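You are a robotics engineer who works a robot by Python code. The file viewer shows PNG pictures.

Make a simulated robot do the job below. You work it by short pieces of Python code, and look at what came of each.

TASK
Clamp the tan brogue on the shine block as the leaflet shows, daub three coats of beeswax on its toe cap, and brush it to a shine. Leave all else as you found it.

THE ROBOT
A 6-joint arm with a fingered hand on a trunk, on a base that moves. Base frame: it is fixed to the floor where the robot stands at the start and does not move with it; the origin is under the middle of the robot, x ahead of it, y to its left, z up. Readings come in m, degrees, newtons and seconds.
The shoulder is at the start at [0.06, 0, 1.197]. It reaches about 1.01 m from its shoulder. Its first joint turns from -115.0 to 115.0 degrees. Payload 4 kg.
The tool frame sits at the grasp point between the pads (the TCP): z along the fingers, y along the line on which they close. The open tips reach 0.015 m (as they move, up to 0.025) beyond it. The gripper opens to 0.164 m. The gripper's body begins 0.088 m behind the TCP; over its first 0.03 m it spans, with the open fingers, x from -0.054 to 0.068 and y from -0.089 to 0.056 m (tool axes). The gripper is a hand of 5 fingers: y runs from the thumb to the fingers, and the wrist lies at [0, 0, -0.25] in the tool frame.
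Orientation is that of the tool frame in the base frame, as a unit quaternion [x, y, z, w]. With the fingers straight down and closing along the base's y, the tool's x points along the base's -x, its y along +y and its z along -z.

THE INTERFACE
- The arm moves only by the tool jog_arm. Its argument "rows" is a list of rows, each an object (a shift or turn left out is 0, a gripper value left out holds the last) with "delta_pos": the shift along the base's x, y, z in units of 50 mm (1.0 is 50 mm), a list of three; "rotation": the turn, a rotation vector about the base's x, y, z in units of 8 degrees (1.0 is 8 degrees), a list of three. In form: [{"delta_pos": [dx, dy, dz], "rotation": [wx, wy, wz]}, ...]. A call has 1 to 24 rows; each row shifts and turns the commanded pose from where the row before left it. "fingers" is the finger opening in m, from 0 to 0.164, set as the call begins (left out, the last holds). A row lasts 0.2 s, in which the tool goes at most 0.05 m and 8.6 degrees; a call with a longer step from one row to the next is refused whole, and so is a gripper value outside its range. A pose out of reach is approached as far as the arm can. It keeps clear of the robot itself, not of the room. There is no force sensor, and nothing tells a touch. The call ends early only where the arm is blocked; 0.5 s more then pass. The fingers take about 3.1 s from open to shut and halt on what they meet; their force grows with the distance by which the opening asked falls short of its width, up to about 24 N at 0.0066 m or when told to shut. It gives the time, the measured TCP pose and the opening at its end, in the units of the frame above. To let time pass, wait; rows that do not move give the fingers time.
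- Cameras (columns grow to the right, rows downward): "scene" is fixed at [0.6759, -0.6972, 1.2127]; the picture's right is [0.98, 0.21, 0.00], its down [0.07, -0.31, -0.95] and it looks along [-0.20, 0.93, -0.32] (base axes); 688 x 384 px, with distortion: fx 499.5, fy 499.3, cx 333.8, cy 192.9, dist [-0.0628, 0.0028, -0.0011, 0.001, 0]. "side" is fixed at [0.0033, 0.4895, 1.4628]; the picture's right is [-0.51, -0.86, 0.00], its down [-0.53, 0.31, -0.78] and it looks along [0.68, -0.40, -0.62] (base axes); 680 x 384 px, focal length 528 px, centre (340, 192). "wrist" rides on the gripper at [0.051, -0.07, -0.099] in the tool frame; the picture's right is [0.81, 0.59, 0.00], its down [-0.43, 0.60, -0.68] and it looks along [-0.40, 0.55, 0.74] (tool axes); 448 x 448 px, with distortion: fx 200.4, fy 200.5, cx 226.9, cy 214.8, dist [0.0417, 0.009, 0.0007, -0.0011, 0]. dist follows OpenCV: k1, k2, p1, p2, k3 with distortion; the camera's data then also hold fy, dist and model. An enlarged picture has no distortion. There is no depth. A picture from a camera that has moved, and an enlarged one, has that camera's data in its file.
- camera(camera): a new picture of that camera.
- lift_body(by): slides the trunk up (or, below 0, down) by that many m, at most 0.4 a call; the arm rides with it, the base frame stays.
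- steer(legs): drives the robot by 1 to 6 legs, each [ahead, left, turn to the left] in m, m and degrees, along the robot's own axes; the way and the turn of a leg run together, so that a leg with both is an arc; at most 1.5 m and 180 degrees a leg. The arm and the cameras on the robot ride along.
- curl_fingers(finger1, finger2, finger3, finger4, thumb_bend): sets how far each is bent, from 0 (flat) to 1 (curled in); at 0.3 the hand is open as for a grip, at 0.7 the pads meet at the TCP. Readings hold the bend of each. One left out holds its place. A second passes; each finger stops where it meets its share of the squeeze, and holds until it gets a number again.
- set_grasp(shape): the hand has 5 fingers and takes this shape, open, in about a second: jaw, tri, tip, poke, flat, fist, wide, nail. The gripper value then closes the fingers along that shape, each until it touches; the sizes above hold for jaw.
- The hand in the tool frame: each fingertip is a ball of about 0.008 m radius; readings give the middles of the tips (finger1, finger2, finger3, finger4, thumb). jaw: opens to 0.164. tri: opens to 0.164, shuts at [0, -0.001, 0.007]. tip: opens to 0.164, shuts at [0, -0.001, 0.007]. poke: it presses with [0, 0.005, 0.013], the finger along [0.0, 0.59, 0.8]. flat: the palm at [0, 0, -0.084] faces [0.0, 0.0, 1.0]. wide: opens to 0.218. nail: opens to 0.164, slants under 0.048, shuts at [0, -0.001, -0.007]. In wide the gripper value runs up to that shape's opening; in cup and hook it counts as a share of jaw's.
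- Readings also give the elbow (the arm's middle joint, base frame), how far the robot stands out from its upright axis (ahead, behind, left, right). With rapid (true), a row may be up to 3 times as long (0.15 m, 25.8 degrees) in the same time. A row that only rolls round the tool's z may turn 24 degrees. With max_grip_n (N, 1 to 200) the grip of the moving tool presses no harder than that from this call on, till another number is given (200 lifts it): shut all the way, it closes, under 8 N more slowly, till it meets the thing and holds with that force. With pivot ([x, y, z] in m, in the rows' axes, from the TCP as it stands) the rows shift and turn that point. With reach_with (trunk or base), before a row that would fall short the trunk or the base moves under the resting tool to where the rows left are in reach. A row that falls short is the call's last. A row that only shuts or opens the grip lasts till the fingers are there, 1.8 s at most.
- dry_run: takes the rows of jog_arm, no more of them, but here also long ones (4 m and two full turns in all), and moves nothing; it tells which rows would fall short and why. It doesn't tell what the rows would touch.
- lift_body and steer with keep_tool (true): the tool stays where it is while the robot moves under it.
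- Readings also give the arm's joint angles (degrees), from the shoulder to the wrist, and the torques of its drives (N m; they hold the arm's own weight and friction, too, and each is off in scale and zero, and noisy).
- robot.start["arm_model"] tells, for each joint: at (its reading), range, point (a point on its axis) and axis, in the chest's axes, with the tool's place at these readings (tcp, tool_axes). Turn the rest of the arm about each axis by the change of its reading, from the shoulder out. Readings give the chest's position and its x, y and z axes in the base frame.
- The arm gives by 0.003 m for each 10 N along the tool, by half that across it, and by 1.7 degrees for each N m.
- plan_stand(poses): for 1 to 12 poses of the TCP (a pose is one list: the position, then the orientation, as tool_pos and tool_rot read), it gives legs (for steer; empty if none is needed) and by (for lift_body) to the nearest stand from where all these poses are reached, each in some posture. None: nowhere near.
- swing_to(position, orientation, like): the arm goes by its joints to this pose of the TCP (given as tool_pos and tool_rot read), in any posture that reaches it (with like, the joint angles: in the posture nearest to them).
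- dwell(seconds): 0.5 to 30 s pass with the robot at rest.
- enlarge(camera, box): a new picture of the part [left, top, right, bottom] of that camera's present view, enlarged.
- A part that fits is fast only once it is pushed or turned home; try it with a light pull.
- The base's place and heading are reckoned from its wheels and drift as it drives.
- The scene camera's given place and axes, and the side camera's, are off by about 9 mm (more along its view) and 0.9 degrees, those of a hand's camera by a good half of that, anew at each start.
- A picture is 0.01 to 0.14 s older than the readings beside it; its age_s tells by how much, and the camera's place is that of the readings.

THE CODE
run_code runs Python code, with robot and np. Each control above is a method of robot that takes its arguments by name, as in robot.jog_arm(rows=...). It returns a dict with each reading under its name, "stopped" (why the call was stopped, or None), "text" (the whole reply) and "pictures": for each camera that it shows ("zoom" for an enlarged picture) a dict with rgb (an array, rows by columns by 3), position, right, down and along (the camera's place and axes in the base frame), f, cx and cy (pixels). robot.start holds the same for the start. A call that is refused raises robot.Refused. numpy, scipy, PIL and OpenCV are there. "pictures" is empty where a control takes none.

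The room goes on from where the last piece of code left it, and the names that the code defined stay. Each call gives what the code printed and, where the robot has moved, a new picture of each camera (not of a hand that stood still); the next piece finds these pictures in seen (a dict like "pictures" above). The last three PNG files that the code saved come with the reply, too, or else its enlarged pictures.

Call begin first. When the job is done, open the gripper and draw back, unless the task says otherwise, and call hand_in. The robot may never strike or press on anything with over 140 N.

Request:
begin()

```text
The code runs in /workdir/runs/start0.
t: 0.0
tool_pos: [0.4048, -0.2566, 0.9576]
tool_rot: [0.0, 1.0, 0.0, -0.001]
width: 0.1641
shape: jaw
bend: [0.3, 0.3, 0.3, 0.3, 0.3]
fingertips: [[0.0848, -0.0282, 0.0075], [0.0529, 0.0728, 0.0068], [-0.0529, 0.0722, 0.007], [-0.0844, -0.0284, 0.0073], [0.0001, -0.0899, 0.0074]]
joint angles: [36.9, 20.7, 0.0, 123.3, 0.0, 36.0, -126.9]
joint torques: [-0.17, -16.6, 0.25, -6.44, 0.01, 0.0, -0.12]
elbow: [0.187, -0.1007, 1.5147]
trunk travel left (down, up): [-0.725, 0.265]
robot x, y, heading: [-0.0009, 0.0013, -0.2]
stands out: [0.502, 0.308, 0.308, 0.357]
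chest position: [0.0009, -0.001, 1.1972]
chest axes: [[1.0, 0.0, -0.0009], [0.0, 1.0, 0.0001], [0.0009, -0.0001, 1.0]]
at 0 s; pictures: scene, wrist, side
```

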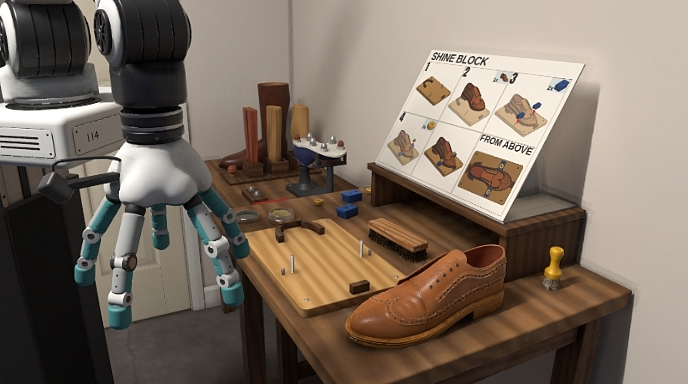

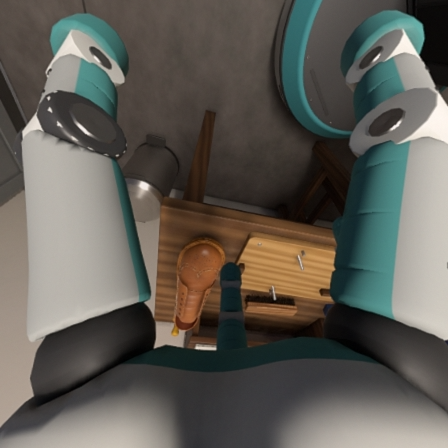

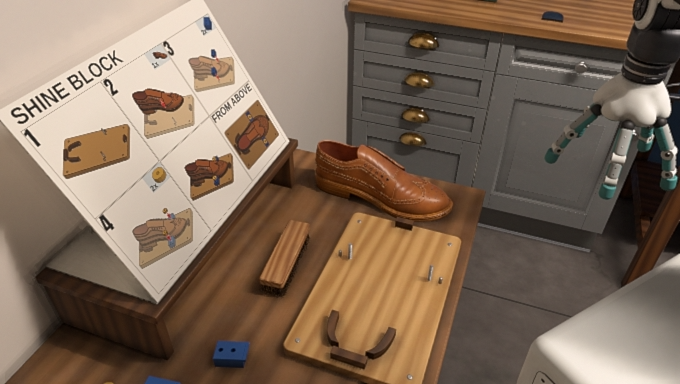

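```python
from PIL import Image
import json
def save(p,name):
    Image.fromarray(p['rgb']).save(name)
def zoom(cam,box,name):
    r=robot.enlarge(camera=cam,box=box)
    p=r['pictures']['zoom']; save(p,name); return p
z1=zoom('scene',[370,40,600,230],'z1.png')
z2=zoom('side',[0,0,300,310],'z2.png')
z3=zoom('scene',[210,130,440,320],'z3.png')
print(z1['rgb'].shape, {k:v for k,v in z1.items() if k!='rgb'})
print({k:v for k,v in robot.start.items() if k not in('pictures','text')})
```

```text
(382, 688, 3) {'position': array([ 0.6759, -0.6972,  1.2127]), 'right': array([0.9778, 0.2098, 0.    ]), 'down': array([ 0.0667, -0.311 , -0.9481]), 'along': array([-0.1989,  0.927 , -0.3181]), 'f': 983.0, 'cx': 40.5, 'cy': 307.5, 'age_s': 0.08}
{'stopped': None, 't': 0.0, 'tool_pos': [0.4048, -0.2566, 0.9576], 'tool_rot': [0.0, 1.0, 0.0, -0.001], 'width': 0.1641, 'shape': 'jaw', 'bend': [0.3, 0.3, 0.3, 0.3, 0.3], 'fingertips': [[0.0848, -0.0282, 0.0075], [0.0529, 0.0728, 0.0068], [-0.0529, 0.0722, 0.007], [-0.0844, -0.0284, 0.0073], [0.0001, -0.0899, 0.0074]], 'joint angles': [36.9, 20.7, 0.0, 123.3, 0.0, 36.0, -126.9], 'joint torques': [-0.17, -16.6, 0.25, -6.44, 0.01, 0.0, -0.12], 'elbow': [0.187, -0.1007, 1.5147], 'trunk travel left (down, up)': [-0.725, 0.265], 'robot x, y, heading': [-0.0009, 0.0013, -0.2], 'stands out': [0.502, 0.308, 0.308, 0.357], 'chest position': [0.0009, -0.001, 1.1972], 'chest axes': [[1.0, 0.0, -0.0009], [0.0, 1.0, 0.0001], [0.0009, -0.0001, 1.0]], 'arm_model': {'at': [36.85, 20.67, 0.0, 123.33, -0.01, 36.0, -126.85], 'range': [[-112.0, 112.0], [-18.0, 155.0], [0.0, 0.0], [2.0, 147.0], [-164.0, 164.0], [-81.0, 81.0], [-172.0, 172.0]], 'point': [[0.059, 0.0001, -0.0996], [0.0589, 0.0001, 0.0004], [0.0887, -0.0223, 0.0994], [0.1874, -0.0964, 0.3168], [0.2736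, -0.1609, 0.2351], [0.403, -0.2578, 0.0129], [0.4031, -0.2578, -0.0571]], 'axis': [[0.0009, -0.0001, -1.0], [0.5998, 0.8002, 0.0005], [0.0, 0.0, 0.0], [0.5998, 0.8002, 0.0005], [0.471, -0.3526, -0.8086], [0.5997, 0.8002, 0.0004], [0.0009, -0.0002, -1.0]], 'slides': [False, False, False, False, False, False, False], 'tcp': [0.4032, -0.2579, -0.2371], 'tool_axes': [[-1.0, -0.0001, -0.0009], [-0.0001, 1.0, -0.0002], [0.0009, -0.0002, -1.0]]}}
at 0 s; pictures: z1.png, z2.png, z3.png
```

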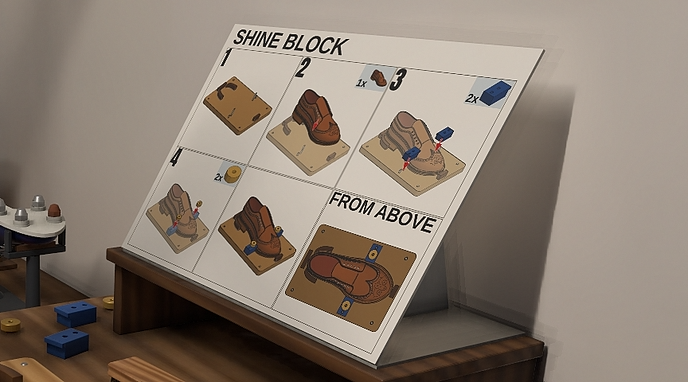

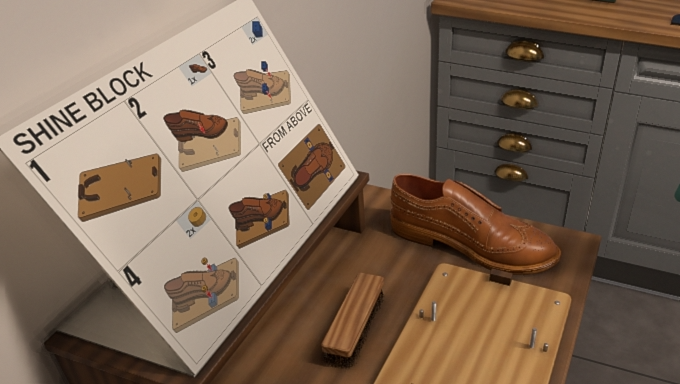

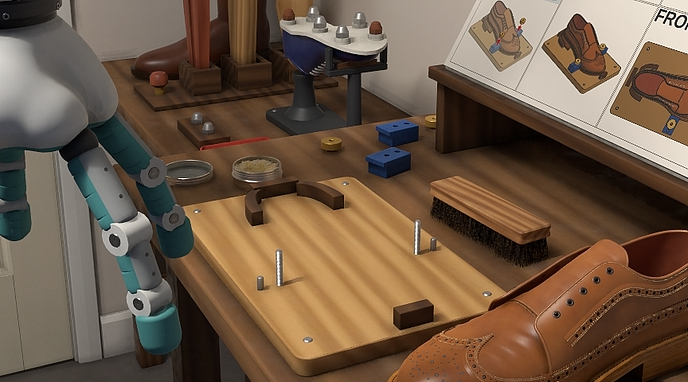

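```python
z1=zoom('scene',[480,65,590,135],'z1.png')
z2=zoom('scene',[440,130,555,205],'z2.png')
z3=zoom('scene',[375,105,490,185],'z3.png')
```

```text
at 0 s; pictures: z1.png, z2.png, z3.png
```

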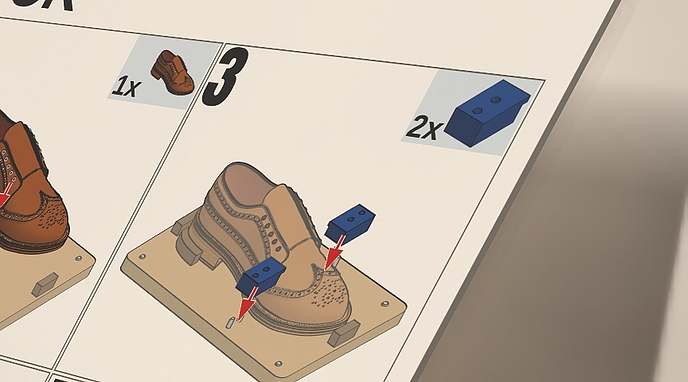

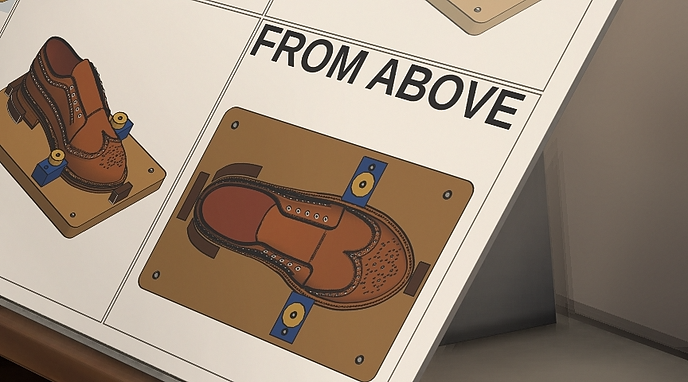

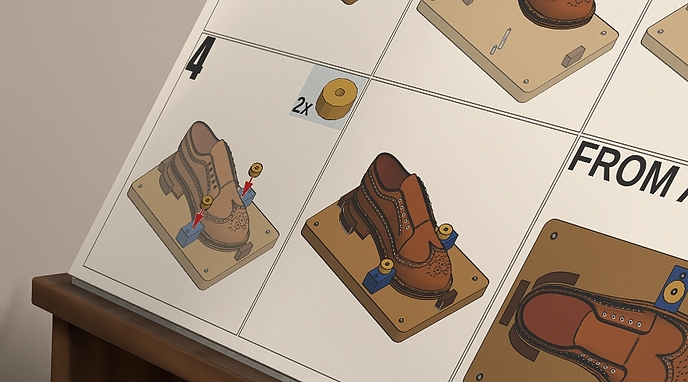

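```python
z1=zoom('scene',[290,175,400,235],'z1.png')
z2=zoom('scene',[220,180,330,245],'z2.png')
z3=zoom('scene',[490,230,600,300],'z3.png')
```

```text
at 0 s; pictures: z1.png, z2.png, z3.png
```

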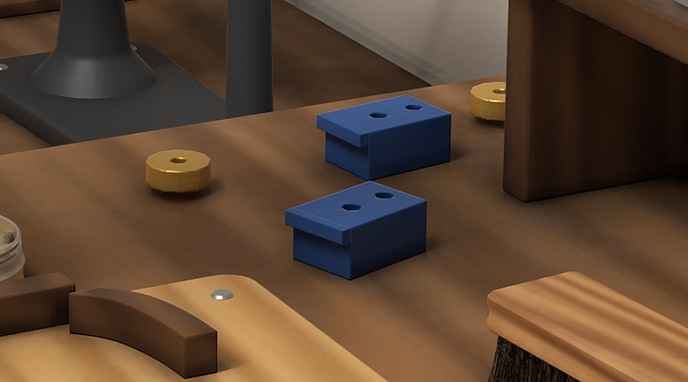

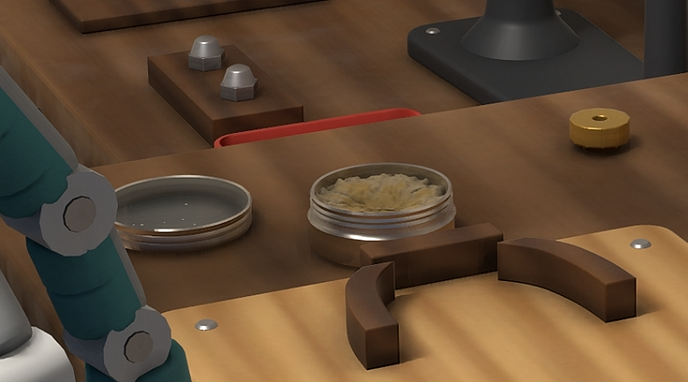

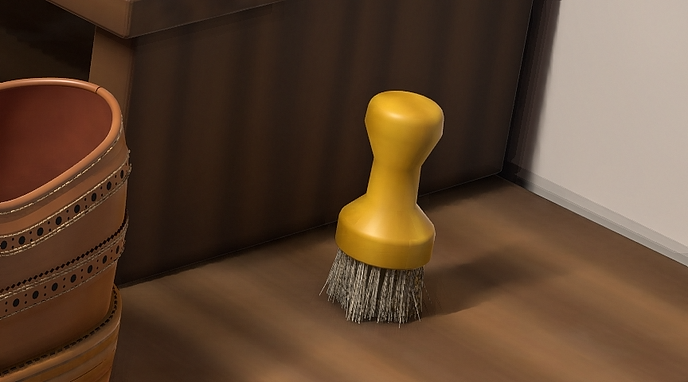

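```python
import cv2
from scipy.spatial.transform import Rotation as Rot
np.set_printoptions(precision=4,suppress=True)
print({k:v for k,v in robot.start['pictures']['wrist'].items() if k!='rgb'})
print({k:v for k,v in robot.start['pictures']['scene'].items() if k!='rgb'})
print({k:v for k,v in robot.start['pictures']['side'].items() if k!='rgb'})
z1=zoom('side',[270,190,500,384],'z1.png')
z2=zoom('side',[300,130,470,230],'z2.png')
z3=zoom('side',[80,300,300,384],'z3.png')
for z in (z1,z2,z3): print({k:v for k,v in z.items() if k in('f','cx','cy')}, z['rgb'].shape)
```

```text
{'position': array([ 0.3532, -0.3283,  1.0579]), 'right': array([-0.8099,  0.5865,  0.001 ]), 'down': array([0.4317, 0.595 , 0.6779]), 'along': array([ 0.397 ,  0.5495, -0.7352]), 'f': 200.4, 'cx': 226.9, 'cy': 214.8, 'fy': 200.5, 'dist': array([ 0.0417,  0.009 ,  0.0007, -0.0011,  0.    ]), 'model': 'radial', 'age_s': 0.093}
{'position': array([ 0.6759, -0.6972,  1.2127]), 'right': array([0.9778, 0.2098, 0.    ]), 'down': array([ 0.0667, -0.311 , -0.9481]), 'along': array([-0.1989,  0.927 , -0.3181]), 'f': 499.5, 'cx': 333.8, 'cy': 192.9, 'fy': 499.3, 'dist': array([-0.0628,  0.0028, -0.0011,  0.001 ,  0.    ]), 'model': 'radial', 'age_s': 0.08}
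{'position': array([0.0033, 0.4895, 1.4628]), 'right': array([-0.505 , -0.8631,  0.    ]), 'down': array([-0.5349,  0.313 , -0.7848]), 'along': array([ 0.6774, -0.3963, -0.6198]), 'f': 527.5, 'cx': 340.0, 'cy': 192.0, 'age_s': 0.08}
{'f': 1044.2, 'cx': 250.9, 'cy': 4.0} (384, 680, 3)
{'f': 2025.7, 'cx': 167.2, 'cy': 238.1} (384, 680, 3)
{'f': 1630.5, 'cx': 803.6, 'cy': -209.5} (384, 680, 3)
at 0 s; pictures: z1.png, z2.png, z3.png
```

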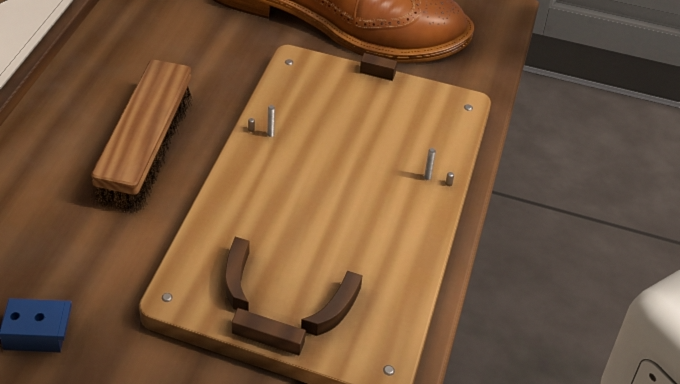

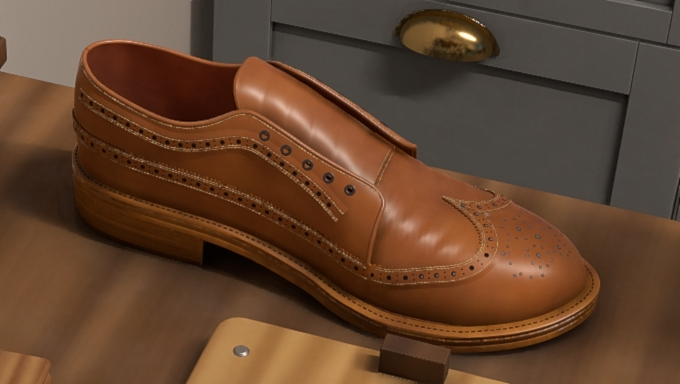

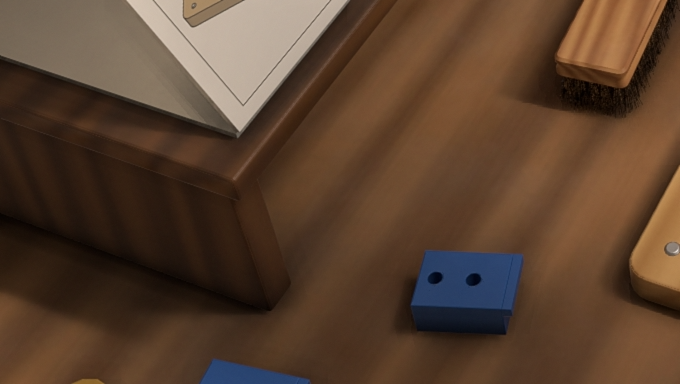

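```python
def Kd(p):
    K=np.array([[p['f'],0,p['cx']],[0,p.get('fy',p['f']),p['cy']],[0,0,1.]])
    return K,np.array(p.get('dist',np.zeros(5)),float)
def Rc(p): return np.array([p['right'],p['down'],p['along']],float).T
def ray(p,uv):
    K,d=Kd(p)
    n=cv2.undistortPoints(np.array([[uv]],float),K,d)[0,0]
    v=Rc(p)@np.array([n[0],n[1],1.]); return np.array(p['position'],float),v/np.linalg.norm(v)
def proj(p,X):
    K,d=Kd(p); X=np.atleast_2d(np.array(X,float))
    c=(X-np.array(p['position']))@Rc(p)
    return cv2.projectPoints(c,np.zeros(3),np.zeros(3),K,d)[0][:,0,:]
def tri(*obs):
    A=np.zeros((3,3));b=np.zeros(3);rs=[ray(p,uv) for p,uv in obs]
    for o,v in rs:
        M=np.eye(3)-np.outer(v,v);A+=M;b+=M@o
    X=np.linalg.solve(A,b)
    return X,[round(float(np.linalg.norm(np.cross(X-o,v))),4) for o,v in rs]
def onz(p,uv,z):
    o,v=ray(p,uv); return o+v*(z-o[2])/v[2]
sA=zoom('scene',[210,130,440,320],'a.png')
sB=zoom('side',[270,190,500,384],'b.png')
pts={'screw_heel_far':((345,183),(167,297)),'screw_heel_near':((198,211),(389,369)),'screw_toe_near':((307,340),(468,107)),'screw_toe_far':((486,294),(289,62)),
'stud_near_top':((279,251),(432,151)),'stud_far_top':((418,221),(272,108)),'pin_near_top':((260,278),(451,174)),'pin_far_top':((433,239),(251,120))}
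for k,(a,b) in pts.items(): print(k,*tri((sA,a),(sB,b)))
```

```text
screw_heel_far [0.4453 0.3012 0.804 ] [0.003, 0.003]
screw_heel_near [0.3139 0.193  0.8033] [0.0019, 0.0019]
screw_toe_near [ 0.4912 -0.027   0.8028] [0.0037, 0.0037]
screw_toe_far [0.6229 0.0813 0.803 ] [0.0049, 0.0049]
stud_near_top [0.4427 0.0576 0.8351] [0.0026, 0.0026]
stud_far_top [0.551  0.1457 0.8359] [0.003, 0.003]
pin_near_top [0.4289 0.0453 0.8137] [0.0028, 0.0028]
pin_far_top [0.5648 0.1575 0.8143] [0.0042, 0.0042]
at 0 s; pictures: a.png, b.png
```

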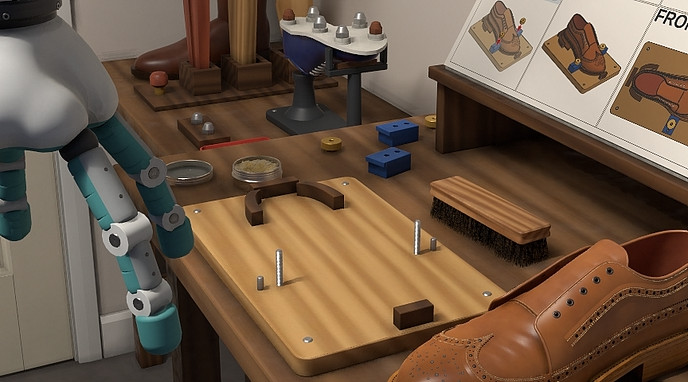

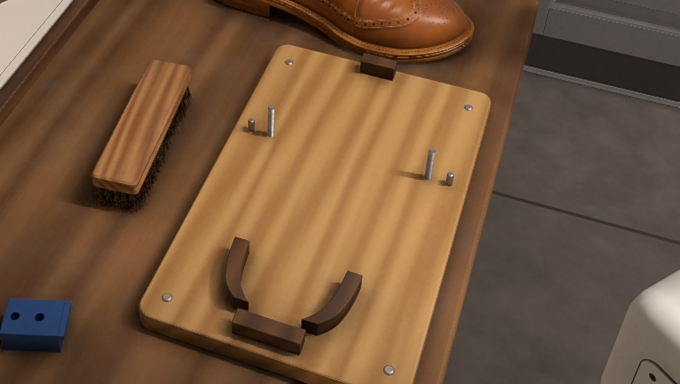

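```python
import time
S={'r':robot.start}
def upd(r):
    if 'tool_pos' in r: S['r']=r
    if r.get('stopped'): print('STOPPED:',r['stopped'])
    return r
def P(): return np.array(S['r']['tool_pos'],float)
def Q(): return Rot.from_quat(S['r']['tool_rot'])
def st():
    r=S['r']; print('t',r['t'],'pos',r['tool_pos'],'rot',r['tool_rot'],'w',r['width'],'j',r['joint angles'],'bend',r['bend'])
def Rdown(yaw):
    # fingers straight down; tool y (thumb->fingers) points along heading yaw (deg, from base x)
    a=np.radians(yaw); y=np.array([np.cos(a),np.sin(a),0]); z=np.array([0,0,-1.]); x=np.cross(y,z)
    return Rot.from_matrix(np.array([x,y,z]).T)
def mkrows(dp,rv,step=0.04,astep=7.5):
    n=int(max(1,np.ceil(np.linalg.norm(dp)/step),np.ceil(np.degrees(np.linalg.norm(rv))/astep)))
    return [{'delta_pos':list(map(float,dp/n/0.05)),'rotation':list(map(float,np.degrees(rv)/n/8))} for _ in range(n)]
def jog(rows,**kw):
    r=None
    for i in range(0,len(rows),24):
        r=upd(robot.jog_arm(rows=rows[i:i+24],**kw))
        if r.get('stopped'): break
    return r
def rel(dp=(0,0,0),rv=(0,0,0),step=0.04,astep=7.5,**kw):
    return jog(mkrows(np.array(dp,float),np.radians(np.array(rv,float)),step,astep),**kw)
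def goto(p=None,R=None,step=0.04,astep=7.5,**kw):
    dp=np.zeros(3) if p is None else np.array(p,float)-P()
    rv=np.zeros(3) if R is None else (R*Q().inv()).as_rotvec()
    return jog(mkrows(dp,rv,step,astep),**kw)
Z=[{'delta_pos':[0,0,0],'rotation':[0,0,0]}]
for sh in ['tri','tip','nail']:
    r=upd(robot.set_grasp(shape=sh)); print(sh,r['fingertips'],r['bend'],r['width'])
    for w in (0.06,0.03):
        r=jog(Z,fingers=w); r=jog(Z); print(w,r['width'],r['fingertips'],r['bend'],r['t'])
    zoom('scene',[0,130,300,350],sh+'.png')
print(r['text'])
```

```text
tri [[0.1133, -0.0375, -0.011], [0.0529, 0.0728, 0.0068], [-0.0529, 0.0722, 0.007], [-0.1125, -0.0364, -0.011], [0.0001, -0.0899, 0.0074]] [0.0, 0.3, 0.3, 0.0, 0.26] 0.1641
0.06 0.0577 [[0.1122, -0.0366, -0.0096], [0.0223, 0.0311, 0.0071], [-0.022, 0.0311, 0.0071], [-0.112, -0.036, -0.0106], [0.0, -0.038, 0.007]] [0.0, 0.55, 0.55, 0.0, 0.56] 4.3
0.03 0.0291 [[0.1113, -0.0365, -0.0084], [0.0128, 0.0181, 0.008], [-0.0139, 0.0173, 0.0068], [-0.1098, -0.0354, -0.0076], [0.0003, -0.0233, 0.0065]] [0.0, 0.63, 0.63, 0.0, 0.63] 6.2
tip [[0.1117, -0.0358, -0.0101], [0.051, 0.0712, 0.0069], [-0.052, 0.0715, 0.0074], [-0.109, -0.035, -0.0067], [0.0, -0.0883, 0.007]] [0.0, 0.31, 0.31, 0.08, 0.32] 0.1545
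0.06 0.0599 [[0.1135, -0.0358, -0.0113], [0.022, 0.0298, 0.0077], [-0.0222, 0.03, 0.007], [-0.1083, -0.0346, -0.007], [-0.0004, -0.0381, 0.006]] [0.0, 0.56, 0.56, 0.09, 0.55] 10.2
0.03 0.0291 [[0.113, -0.0367, -0.0115], [0.0139, 0.019, 0.0067], [-0.0142, 0.0191, 0.0075], [-0.1126, -0.037, -0.0114], [0.0002, -0.0232, 0.0076]] [0.0, 0.62, 0.62, 0.0, 0.63] 11.7
nail [[0.113, -0.0367, -0.0115], [0.0522, 0.0704, 0.0083], [-0.0513, 0.0709, 0.0084], [-0.1126, -0.037, -0.0114], [0.0001, -0.0882, 0.0081]] [0.0, 0.31, 0.31, 0.0, 0.32] 0.1568
0.06 0.0592 [[0.1094, -0.0345, -0.0073], [0.0221, 0.0314, 0.0006], [-0.0217, 0.0309, 0.0], [-0.1115, -0.0361, -0.0096], [0.0006, -0.0371, -0.0008]] [0.07, 0.57, 0.57, 0.0, 0.49] 16.2
0.03 0.0295 [[0.1107, -0.0358, -0.0089], [0.0136, 0.0181, -0.0062], [-0.0142, 0.0185, -0.0071], [-0.1131, -0.0369, -0.0107], [0.0002, -0.0233, -0.0072]] [0.0, 0.68, 0.68, 0.0, 0.57] 17.9
t: 17.9
tool_pos: [0.4044, -0.2573, 0.9593]
tool_rot: [0.0, 1.0, 0.0, -0.001]
width: 0.0295
shape: nail
bend: [0.0, 0.68, 0.68, 0.0, 0.57]
fingertips: [[0.1107, -0.0358, -0.0089], [0.0136, 0.0181, -0.0062], [-0.0142, 0.0185, -0.0071], [-0.1131, -0.0369, -0.0107], [0.0002, -0.0233, -0.0072]]
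joint angles: [36.9, 20.5, 0.0, 123.4, -0.1, 36.1, -126.8]
joint torques: [-0.18, -16.23, 0.52, -7.07, -0.05, 0.03, -0.12]
elbow: [0.1867, -0.0964, 1.5131]
joints allow a turn about the tool's z of: [300.0, -40.0]
trunk travel left (down, up): [-0.725, 0.265]
robot x, y, heading: [-0.0009, 0.0013, -0.2]
stands out: [0.531, 0.308, 0.308, 0.354]
chest position: [0.0009, -0.001, 1.1972]
chest axes: [[1.0, 0.0, -0.0009], [0.0, 1.0, 0.0001], [0.0009, -0.0001, 1.0]]
at 18 s; pictures: scene, wrist, side, tri.png, tip.png, nail.png
```

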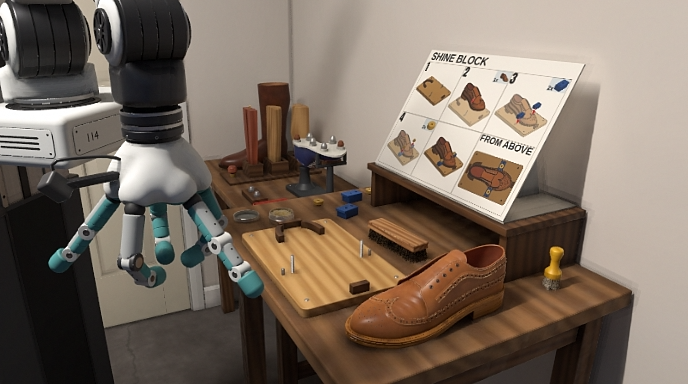

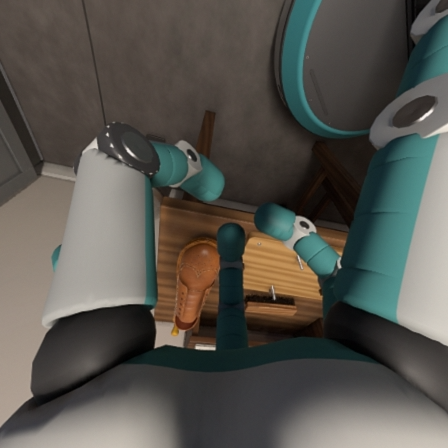

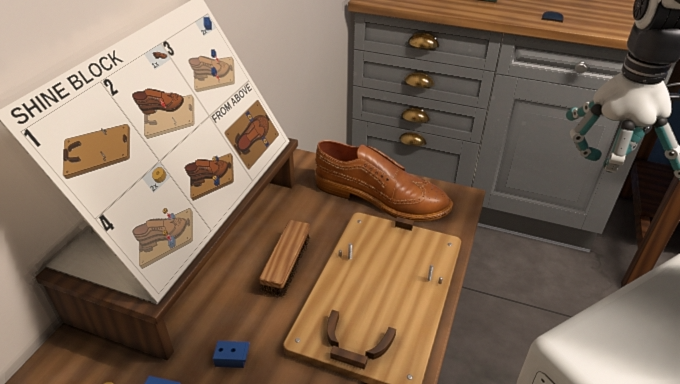

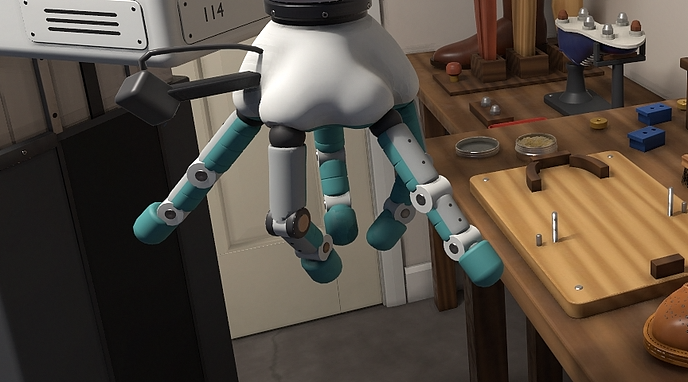

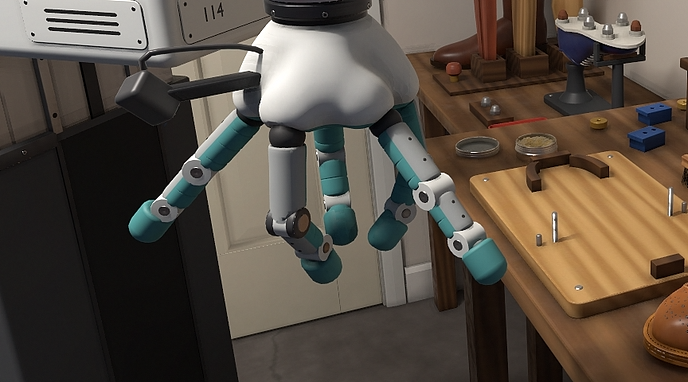

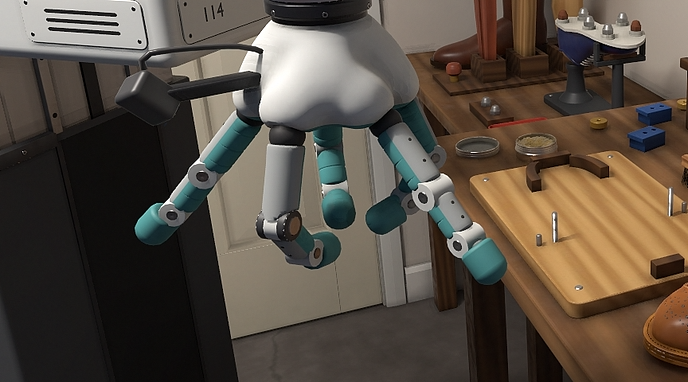

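```python
r=upd(robot.set_grasp(shape='jaw'))
sc=robot.start['pictures']['scene']; sd=robot.start['pictures']['side']
U=np.array([0.772,0.636,0]);V=np.array([-0.636,0.772,0])
def uv(X): return np.array([X@U,X@V,X[2]])
def show(n,X): print(n,X,'uv',uv(X))
for n,a,b in [('shoe toe',(346,330),(451,208)),('heeltop',(503,250),(320,144)),('brush c1',(369,222),(276,281)),('clamp1',(347,206),(232,348)),('leaflet bl',(378,163),(157,301)),('leaflet br',(503,222),(290,140)),('leaflet tr',(587,65),(203,-3)),('leaflet tl',(433,50),(0,110))]:
    X,e=tri((sc,a),(sd,b)); show(n,X); print(e)
for n,a,z in [('dauber',(551,286),0.785),('tin',(281,217),0.79),('lid',(246,217),0.785),('nut1',(318,203),0.785),('nut2',(369,191),0.785),('clamp2',(352,195),0.80),('table corner FR',(633,292),0.785),('table corner NL',(212,218),0.785),('table edge',(330,380),0.785),('shelf R front',(505,282),0.785),('shelf R back',(578,264),0.785),('shelf L front',(373,206),0.785)]:
    show(n,onz(sc,a,z))
show('table corner NR',onz(sd,(485,190),0.785))
```

```text
shoe toe [ 0.5681 -0.0943  0.8022] uv [ 0.3786 -0.4341  0.8022]
[0.0041, 0.0041]
heeltop [0.7928 0.0713 0.8757] uv [ 0.6573 -0.4492  0.8757]
[0.0051, 0.0051]
brush c1 [0.5477 0.2846 0.8208] uv [ 0.6039 -0.1287  0.8208]
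[0.0072, 0.0072]
clamp1 [0.4766 0.3915 0.8106] uv [ 0.6169 -0.0009  0.8106]
[0.0029, 0.0029]
leaflet bl [0.5367 0.4659 0.8986] uv [0.7106 0.0184 0.8986]
[0.0015, 0.0015]
leaflet br [0.7972 0.1339 0.9013] uv [ 0.7006 -0.4037  0.9013]
[0.0067, 0.0067]
leaflet tr [0.9166 0.2279 1.1585] uv [ 0.8526 -0.407   1.1585]
[0.0048, 0.0048]
leaflet tl [0.6504 0.5558 1.1625] uv [0.8556 0.0155 1.1625]
[0.0034, 0.0034]
dauber [0.8862 0.1284 0.785 ] uv [ 0.7658 -0.4645  0.785 ]
tin [0.3284 0.3362 0.79  ] uv [0.4674 0.0507 0.79  ]
lid [0.2435 0.3308 0.785 ] uv [0.3984 0.1005 0.785 ]
nut1 [0.3862 0.4619 0.785 ] uv [0.5919 0.111  0.785 ]
nut2 [0.4988 0.5852 0.785 ] uv [0.7572 0.1345 0.785 ]
clamp2 [0.4671 0.4987 0.8   ] uv [0.6777 0.088  0.8   ]
table corner FR [1.0229 0.1325 0.785 ] uv [ 0.8739 -0.5483  0.785 ]
table corner NL [0.1675 0.3075 0.785 ] uv [0.3249 0.1309 0.785 ]
table edge [ 0.5614 -0.187   0.785 ] uv [ 0.3144 -0.5014  0.785 ]
shelf R front [0.8082 0.128  0.785 ] uv [ 0.7053 -0.4152  0.785 ]
shelf R back [0.954  0.2285 0.785 ] uv [ 0.8819 -0.4303  0.785 ]
shelf L front [0.5258 0.4691 0.785 ] uv [0.7042 0.0278 0.785 ]
table corner NR [ 0.5974 -0.208   0.785 ] uv [ 0.3289 -0.5405  0.785 ]
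at 19 s; pictures: scene, wrist, side
```

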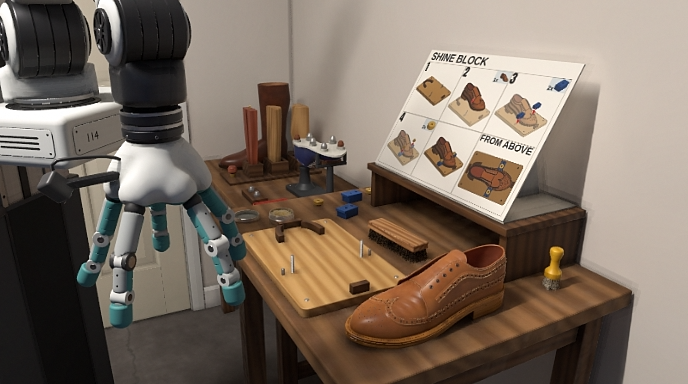

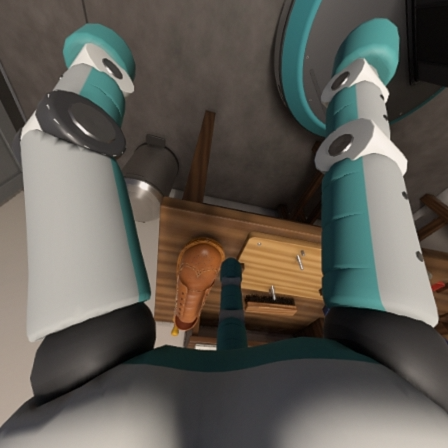

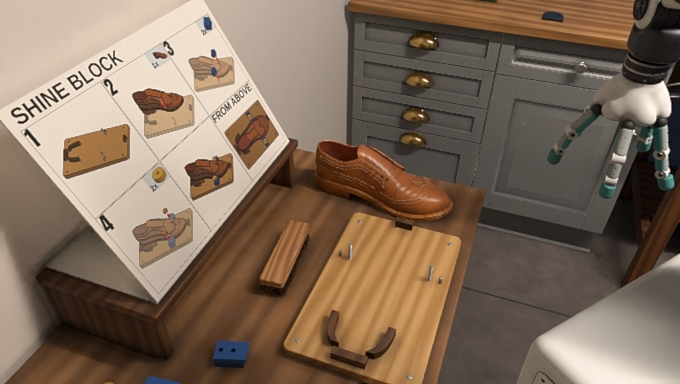

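```python
r=upd(robot.set_grasp(shape='wide'))
r=goto([0.405,-0.257,1.03])
r=goto([0.44,0.10,1.03],Rdown(76)); st()
print({k:v for k,v in r['pictures']['wrist'].items() if k!='rgb'})
w=zoom('wrist',[100,20,360,280],'w1.png'); print(w['rgb'].shape,w['f'],w['cx'],w['cy'])
```

```text
t 23.9 pos [0.4384, 0.0995, 1.0324] rot [0.122, 0.993, -0.001, 0.001] w 0.2163 j [-14.7, 6.5, 0.0, 129.0, -0.1, 44.4, -61.2] bend [0.0, 0.0, 0.0, 0.0, 0.0]
Traceback (most recent call last):
  File "code8", line 5, in <module>
    print({k:v for k,v in r['pictures']['wrist'].items() if k!='rgb'})
                          ~~~~~~~~~~~~~^^^^^^^^^
KeyError: 'wrist'
at 24 s; pictures: scene, wrist, side
```

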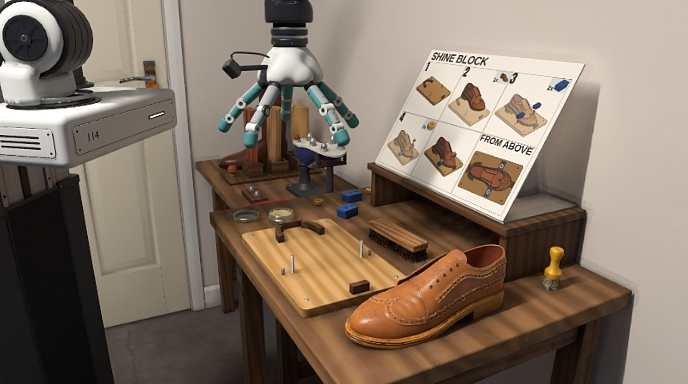

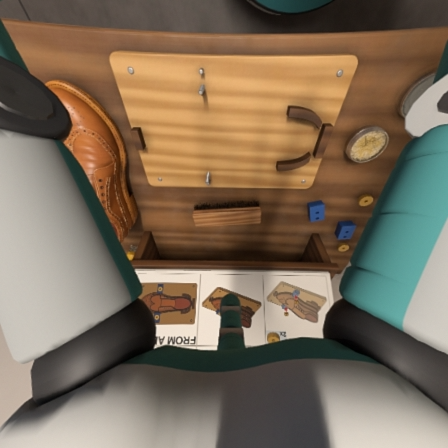

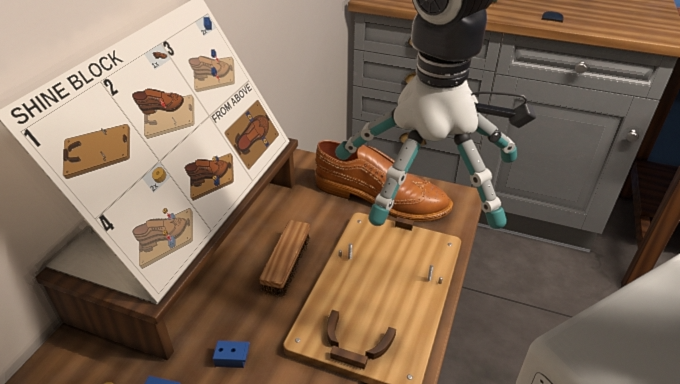

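```python
def cam(c):
    r=robot.camera(camera=c); return r['pictures'][c]
def zoomat(c,X,half,base=None):
    base=base or cam(c)
    u,v=proj(base,X)[0]; H,W=base['rgb'].shape[:2]
    hx=half; hy=half*H/W
    if not(0<=u<W and 0<=v<H): return None
    u=min(max(u,hx),W-hx); v=min(max(v,hy),H-hy)
    r=robot.enlarge(camera=c,box=[int(round(u-hx)),int(round(v-hy)),int(round(u+hx)),int(round(v+hy))])
    return r['pictures']['zoom']
def crop(p,uv,h,scale=1):
    im=p['rgb']; M=np.array([[scale,0,(h-uv[0])*scale],[0,scale,(h-uv[1])*scale]],float)
    return cv2.warpAffine(im,M,(int(2*h*scale),int(2*h*scale)),flags=cv2.INTER_CUBIC)
def sheet(ims,n,name):
    h=max(i.shape[0] for i in ims);w=max(i.shape[1] for i in ims)
    out=np.zeros((h*((len(ims)+n-1)//n),w*n,3),np.uint8)
    for k,i in enumerate(ims): out[(k//n)*h:(k//n)*h+i.shape[0],(k%n)*w:(k%n)*w+i.shape[1]]=i
    Image.fromarray(out).save(name)
SCR={'hf':[0.4453,0.3012,0.804],'hn':[0.3139,0.193,0.8033],'tn':[0.4912,-0.027,0.8028],'tf':[0.6229,0.0813,0.803]}
views=[]
def collect(c):
    b=cam(c); ims=[]
    for k,X in SCR.items():
        z=zoomat(c,X,37 if c=='wrist' else 57,b)
        if z is None: continue
        views.append(dict(cam=c,k=k,p=z,pos=P(),R=Q()))
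collect('wrist');collect('scene');collect('side')
sheet([crop(v['p'],proj(v['p'],SCR[v['k']])[0],90) for v in views],4,'s.png')
print([(v['p']['f'],v['p']['rgb'].shape) for v in views])
```

```text
[(1219.5, (448, 448, 3)), (1250.2, (448, 448, 3)), (1247.5, (448, 448, 3)), (1220.8, (448, 448, 3)), (2975.5, (382, 688, 3)), (2955.7, (382, 688, 3)), (2936.0, (382, 688, 3)), (2943.8, (382, 688, 3)), (3116.4, (384, 680, 3)), (3146.6, (384, 680, 3)), (3146.6, (384, 680, 3)), (3146.6, (384, 680, 3))]
at 24 s; pictures: s.png
```

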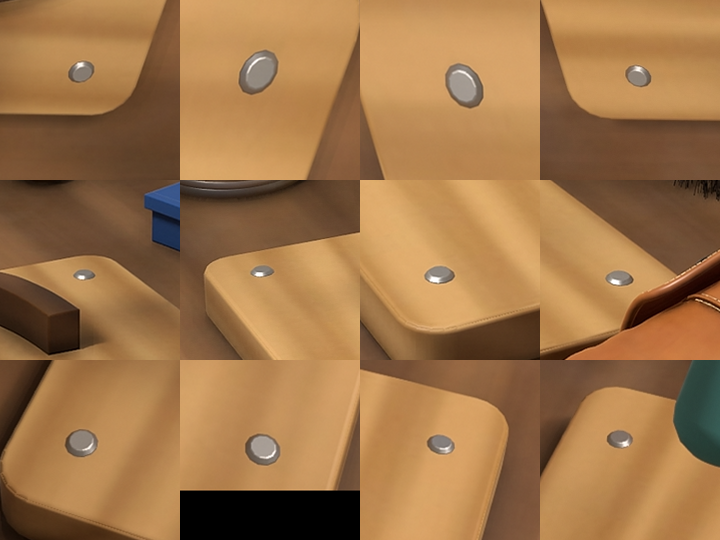

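```python
def findscrew(p,uv0,rad=70):
    im=cv2.GaussianBlur(p['rgb'],(0,0),0.8).astype(float)
    rb=(im[...,0]-im[...,2])/(im[...,0]+1)
    m=(rb<0.40)&(im[...,0]>=im[...,1]-8)
    m=cv2.morphologyEx(m.astype(np.uint8),cv2.MORPH_CLOSE,np.ones((3,3)))
    cs,_=cv2.findContours(m,cv2.RETR_EXTERNAL,cv2.CHAIN_APPROX_NONE)
    best=None
    for c in cs:
        h=cv2.convexHull(c); a=cv2.contourArea(h)
        if a<80 or a>5000 or cv2.contourArea(c)<0.8*a: continue
        M=cv2.moments(h); q=np.array([M['m10'],M['m01']])/M['m00']; d=np.linalg.norm(q-uv0)
        if d<rad and (best is None or d<best[0]): best=(d,q,a)
    return None if best is None else best[1]
for pos,yaw in [([0.47,0.13,0.98],76),([0.50,0.05,1.03],130),([0.50,0.14,1.03],190),([0.42,0.17,1.03],20),([0.44,0.2,1.03],-30),([0.40,0.06,1.10],76)]:
    goto(pos,Rdown(yaw)); st(); collect('wrist')
ims=[]
for v in views:
    u0=proj(v['p'],SCR[v['k']])[0]; v['uv']=findscrew(v['p'],u0)
    c=crop(v['p'],v['uv'] if v['uv'] is not None else u0,45).copy()
    if v['uv'] is not None: cv2.drawMarker(c,(45,45),(255,0,0),cv2.MARKER_CROSS,10)
    ims.append(c)
sheet(ims,8,'s.png'); print(len(views))
```

```text
t 24.8 pos [0.4704, 0.1305, 0.9798] rot [0.122, 0.993, -0.002, 0.0] w 0.2163 j [-17.6, 17.8, 0.0, 123.3, -0.2, 38.8, -58.2] bend [0.0, 0.0, 0.0, 0.0, 0.0]
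t 27.3 pos [0.5005, 0.0506, 1.0296] rot [-0.341, 0.94, 0.002, -0.001] w 0.2163 j [-6.2, 13.9, 0.0, 119.6, 0.3, 46.7, -123.8] bend [0.0, 0.0, 0.0, 0.0, 0.0]
t 30.0 pos [0.4991, 0.1418, 1.0288] rot [0.766, -0.643, 0.001, 0.004] w 0.2163 j [-17.7, 16.2, 0.0, 116.3, -0.3, 47.7, -172.0] bend [0.0, 0.0, 0.0, 0.0, 0.0]
t 35.2 pos [0.4222, 0.1672, 1.0335] rot [0.572, 0.82, -0.005, 0.001] w 0.2163 j [-24.9, 7.5, 0.0, 127.5, -0.4, 45.3, 5.1] bend [0.0, 0.0, 0.0, 0.0, 0.0]
t 36.9 pos [0.4391, 0.2015, 1.0289] rot [0.867, 0.499, 0.001, 0.003] w 0.2163 j [-28.0, 11.7, 0.0, 122.5, -0.3, 45.6, 58.3] bend [0.0, 0.0, 0.0, 0.0, 0.0]
t 40.5 pos [0.3995, 0.0589, 1.0983] rot [0.122, 0.993, -0.001, -0.001] w 0.2163 j [-9.7, -7.6, 0.0, 132.9, -0.1, 55.0, -66.2] bend [0.0, 0.0, 0.0, 0.0, 0.0]
34
at 40 s; pictures: scene, wrist, side, s.png
```

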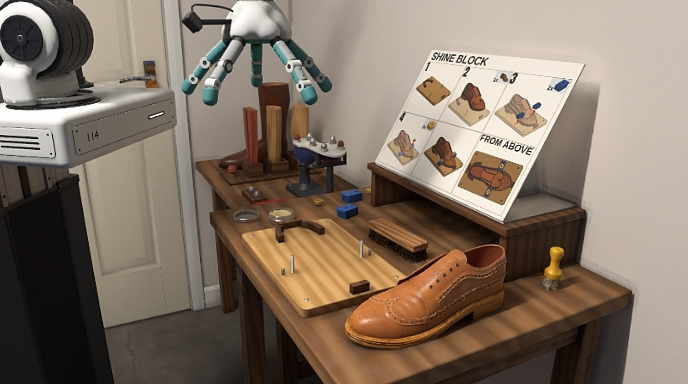

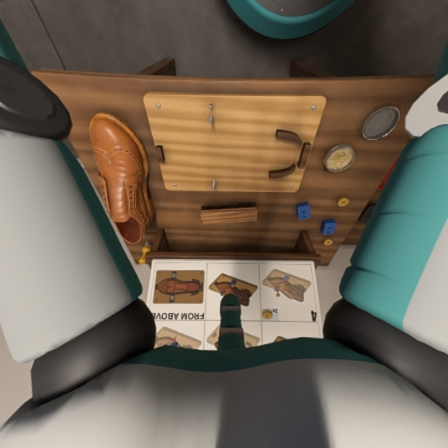

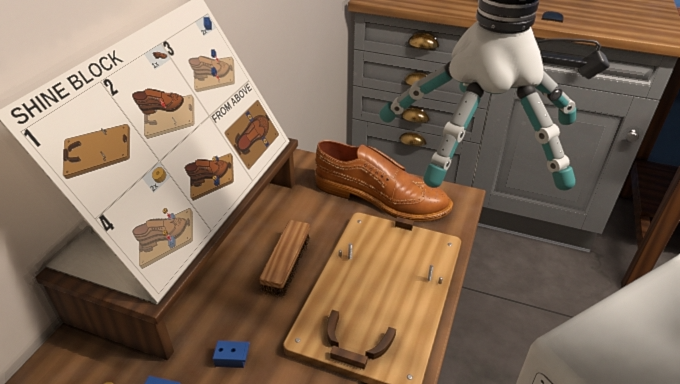

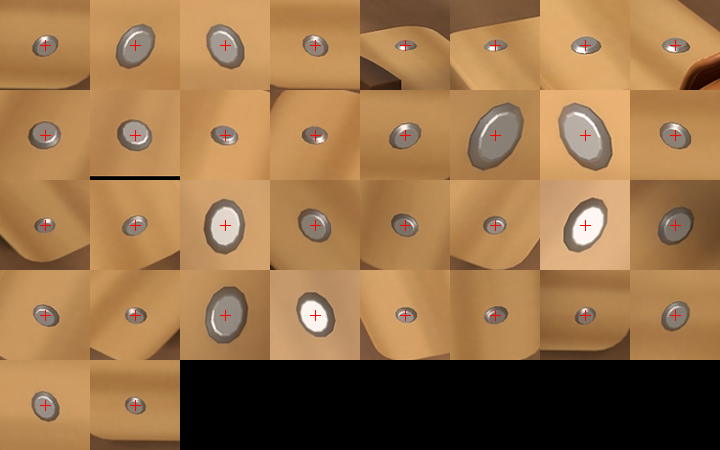

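```python
from scipy.optimize import least_squares
CAL={'wrist':np.zeros(6),'scene':np.zeros(6),'side':np.zeros(6)}
def corr(p,c6):
    R=Rc(p); u_,_,vt=np.linalg.svd(R); R=u_@vt
    q=dict(p); q['position']=np.array(p['position'])+R@c6[:3]
    R2=R@Rot.from_rotvec(c6[3:]).as_matrix()
    q['right'],q['down'],q['along']=R2.T
    return q
keys=list(SCR)
pid={}
for v in views:
    if v['cam']=='wrist': v['pid']=pid.setdefault(tuple(v['pos']),len(pid))
def resid(x,full=False):
    C={'wrist':x[0:6],'scene':x[6:12],'side':x[12:18]}; X=x[18:30].reshape(4,3); N=x[30:].reshape(-1,6)
    out=[]
    for v in views:
        if v['uv'] is None: continue
        c=C[v['cam']]+(N[v['pid']] if v['cam']=='wrist' else 0)
        out+=list((proj(corr(v['p'],c),X[keys.index(v['k'])])[0]-v['uv'])/1.0)
    if full: return np.array(out).reshape(-1,2)
    out+=list(x[0:3]/0.004)+list(x[3:6]/0.007)+list(x[6:9]/0.008)+list(x[9:12]/0.012)+list(x[12:15]/0.008)+list(x[15:18]/0.012)
    out+=list((N[:,:3]/0.0008).ravel())+list((N[:,3:]/0.003).ravel())
    out+=list((X[:,2]-X[:,2].mean())/0.0001)
    return np.array(out)
x0=np.r_[np.zeros(18),np.array([SCR[k] for k in keys]).ravel(),np.zeros(6*len(pid))]
sol=least_squares(resid,x0,x_scale=0.001)
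x=sol.x; print(x[:18].reshape(3,6)); X=x[18:30].reshape(4,3); print(X); print(x[30:].reshape(-1,6)); print(np.abs(resid(x,True)).max(),resid(x,True).std())
print([np.linalg.norm(X[i]-X[(i+1)%4]) for i in range(4)])
print(np.sqrt(np.diag(np.linalg.inv(sol.jac.T@sol.jac)))[:30].reshape(-1,6))
```

```text
[[-0.002   0.0026  0.0012 -0.0035 -0.0079 -0.0001]
 [ 0.0057 -0.0034 -0.0007 -0.0085  0.0014 -0.0063]
 [-0.0014 -0.0042  0.0157 -0.0095  0.0033 -0.004 ]]
[[ 0.4514  0.2972  0.7976]
 [ 0.3195  0.1899  0.7976]
 [ 0.496  -0.0274  0.7976]
 [ 0.6279  0.0799  0.7977]]
[[ 0.     -0.0002  0.0005 -0.0005 -0.0002 -0.0004]
 [ 0.0002 -0.0001  0.0003  0.0014  0.0006  0.0006]
 [ 0.0001 -0.0004 -0.0001  0.0008  0.0005 -0.0005]
 [-0.      0.0002  0.0002 -0.0005 -0.0012  0.0005]
 [ 0.0001 -0.0003  0.0004  0.0011  0.001   0.0005]
 [-0.0002  0.0001 -0.0003 -0.0005 -0.0006 -0.0012]
 [-0.0003  0.0006 -0.0008 -0.0025 -0.0015  0.0005]]
0.5501398976948053 0.19832805044533308
[np.float64(0.17006756884557017), np.float64(0.2800094589176419), np.float64(0.1700213349867022), np.float64(0.2799792073455359)]
[[0.001  0.0024 0.0025 0.0018 0.0033 0.0034]
 [0.0038 0.0037 0.0046 0.0018 0.0041 0.0024]
 [0.0031 0.0033 0.0039 0.0024 0.0038 0.0034]
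 [0.0008 0.001  0.0039 0.001  0.0009 0.0039]
 [0.0009 0.001  0.0039 0.001  0.0009 0.0039]]
at 40 s; pictures: none, as the robot has not moved
```

```python
SCR={k:X[i] for i,k in enumerate(keys)}
def tilt(R,head,ang):
    # lean the fingers toward heading 'head' by ang degrees
    a=np.radians(head); ax=np.array([np.sin(a),-np.cos(a),0])
    return Rot.from_rotvec(ax*np.radians(ang))*R
print(tilt(Rdown(0),0,30).as_matrix()[:,2])
n0=len(views)
for pos,R in [([0.47,0.13,1.03],tilt(Rdown(76),220,25)),([0.46,0.13,1.03],tilt(Rdown(76),130,30)),([0.46,0.13,1.03],tilt(Rdown(76),-50,30)),([0.50,0.16,1.03],tilt(Rdown(170),20,25)),([0.48,0.18,1.03],tilt(Rdown(0),130,30))]:
    rows=mkrows(np.array(pos)-P(),(R*Q().inv()).as_rotvec())
    goto(pos,R); st(); collect('wrist')
goto([0.44,0.10,1.05],Rdown(76))
ims=[]
for v in views[n0:]:
    u0=proj(v['p'],SCR[v['k']])[0]; v['uv']=findscrew(v['p'],u0)
    c=crop(v['p'],v['uv'] if v['uv'] is not None else u0,45).copy()
    if v['uv'] is not None: cv2.drawMarker(c,(45,45),(255,0,0),cv2.MARKER_CROSS,10)
    ims.append(c)
sheet(ims,8,'s.png')
```

```text
[ 0.5    0.    -0.866]
t 42.3 pos [0.4704, 0.1298, 1.0313] rot [0.119, 0.969, -0.158, -0.147] w 0.2163 j [-21.9, 27.1, 0.0, 103.5, -8.0, 73.2, -50.2] bend [0.0, 0.0, 0.0, 0.0, 0.0]
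t 44.0 pos [0.4617, 0.1294, 1.0301] rot [0.114, 0.959, 0.176, -0.19] w 0.2163 j [-4.1, 22.4, 0.0, 113.0, 26.3, 65.8, -87.8] bend [0.0, 0.0, 0.0, 0.0, 0.0]
t 46.4 pos [0.4602, 0.1304, 1.0297] rot [0.118, 0.958, -0.177, 0.19] w 0.2163 j [-35.5, 10.9, 0.0, 130.1, -44.3, 45.7, -6.9] bend [0.0, 0.0, 0.0, 0.0, 0.0]
t 49.6 pos [0.499, 0.1619, 1.0296] rot [-0.626, 0.749, -0.072, 0.202] w 0.2163 j [-20.0, 5.6, 0.0, 134.7, 0.3, 14.7, -150.0] bend [0.0, 0.0, 0.0, 0.0, 0.0]
t 54.9 pos [0.48, 0.1821, 1.029] rot [0.685, 0.682, 0.022, -0.257] w 0.2163 j [-9.6, 25.4, 0.0, 108.3, 28.3, 65.3, -6.6] bend [0.0, 0.0, 0.0, 0.0, 0.0]
at 58 s; pictures: scene, wrist, side, s.png
```

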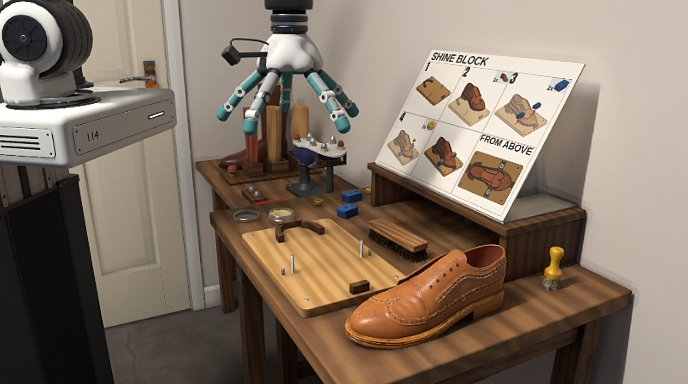

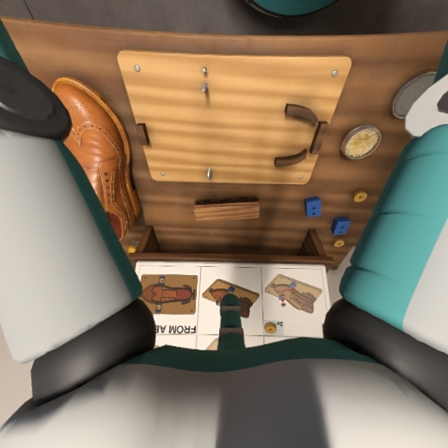

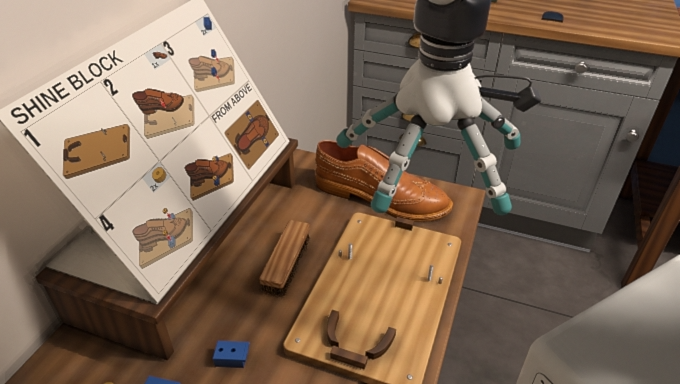

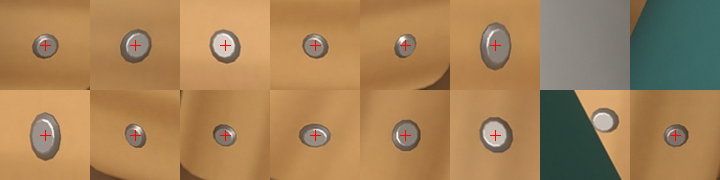

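```python
for v in views:
    if v['cam']=='wrist': v['pid']=pid.setdefault(tuple(v['pos']),len(pid))
x0=np.r_[x[:30],np.zeros(6*len(pid))]
sol=least_squares(resid,x0,x_scale=0.001)
x=sol.x; print(x[:18].reshape(3,6)); X=x[18:30].reshape(4,3); print(X); print(x[30:].reshape(-1,6)); print(np.abs(resid(x,True)).max(),resid(x,True).std())
print([np.linalg.norm(X[i]-X[(i+1)%4]) for i in range(4)])
print(np.sqrt(np.diag(np.linalg.inv(sol.jac.T@sol.jac)))[:30].reshape(-1,6))
CAL={'wrist':x[0:6].copy(),'scene':x[6:12].copy(),'side':x[12:18].copy()}
SCR={k:X[i].copy() for i,k in enumerate(keys)}
C0=X.mean(0); U=(X[0]-X[1]+X[3]-X[2]); U[2]=0; U/=np.linalg.norm(U); V=np.cross([0,0,1],U)
HU=np.degrees(np.arctan2(U[1],U[0])); print(C0,U,V,HU)
def W(u,v,z): return np.array([C0[0],C0[1],0])+u*U+v*V+np.array([0,0,z])
def B(X): X=np.array(X); d=X-C0; return np.array([d@U,d@V,X[2]])
```

```text
[[-0.0021  0.0022  0.0006 -0.0042 -0.0073 -0.0009]
 [ 0.0063 -0.0027 -0.0027 -0.0085  0.0007 -0.0065]
 [-0.0012 -0.0037  0.014  -0.0094  0.0028 -0.0045]]
[[ 0.4511  0.2977  0.7967]
 [ 0.3189  0.19    0.7967]
 [ 0.4961 -0.0278  0.7967]
 [ 0.6283  0.0799  0.7967]]
[[ 0.0001 -0.0003  0.0008 -0.0002 -0.0001 -0.0001]
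 [ 0.0004 -0.0002  0.0007  0.0017  0.0007  0.001 ]
 [ 0.0001 -0.0004  0.0002  0.0012  0.0004 -0.0002]
 [ 0.      0.0001  0.0006 -0.0005 -0.0013  0.0009]
 [ 0.0001 -0.0004  0.0006  0.0017  0.001   0.0008]
 [-0.0002 -0.     -0.      0.     -0.0008 -0.0011]
 [-0.0003  0.0005 -0.0007 -0.002  -0.0015  0.0008]
 [ 0.0003  0.0003 -0.0014 -0.0002  0.0017  0.    ]
 [-0.0005  0.0001 -0.0004 -0.0001 -0.002  -0.0014]
 [-0.0001  0.0001  0.0001 -0.0007  0.0005 -0.0012]
 [-0.0001  0.0001 -0.0003 -0.0007  0.0002 -0.0004]
 [-0.      0.     -0.0001 -0.0009 -0.0002  0.0007]]
0.5930316542652463 0.21944067465967793
[np.float64(0.17049649167163217), np.float64(0.2807493588842745), np.float64(0.1704641785247566), np.float64(0.28073214928542484)]
[[0.0008 0.0009 0.0013 0.0016 0.0025 0.0028]
 [0.0031 0.0021 0.0043 0.0017 0.0032 0.0022]
 [0.0027 0.0024 0.0035 0.0023 0.0032 0.0028]
 [0.0006 0.0009 0.0016 0.0009 0.0007 0.0016]
 [0.0007 0.0009 0.0016 0.0009 0.0007 0.0016]]
[0.4736 0.1349 0.7967] [0.7754 0.6314 0.    ] [-0.6314  0.7754  0.    ] 39.155906151009944
at 58 s; pictures: none, as the robot has not moved
```

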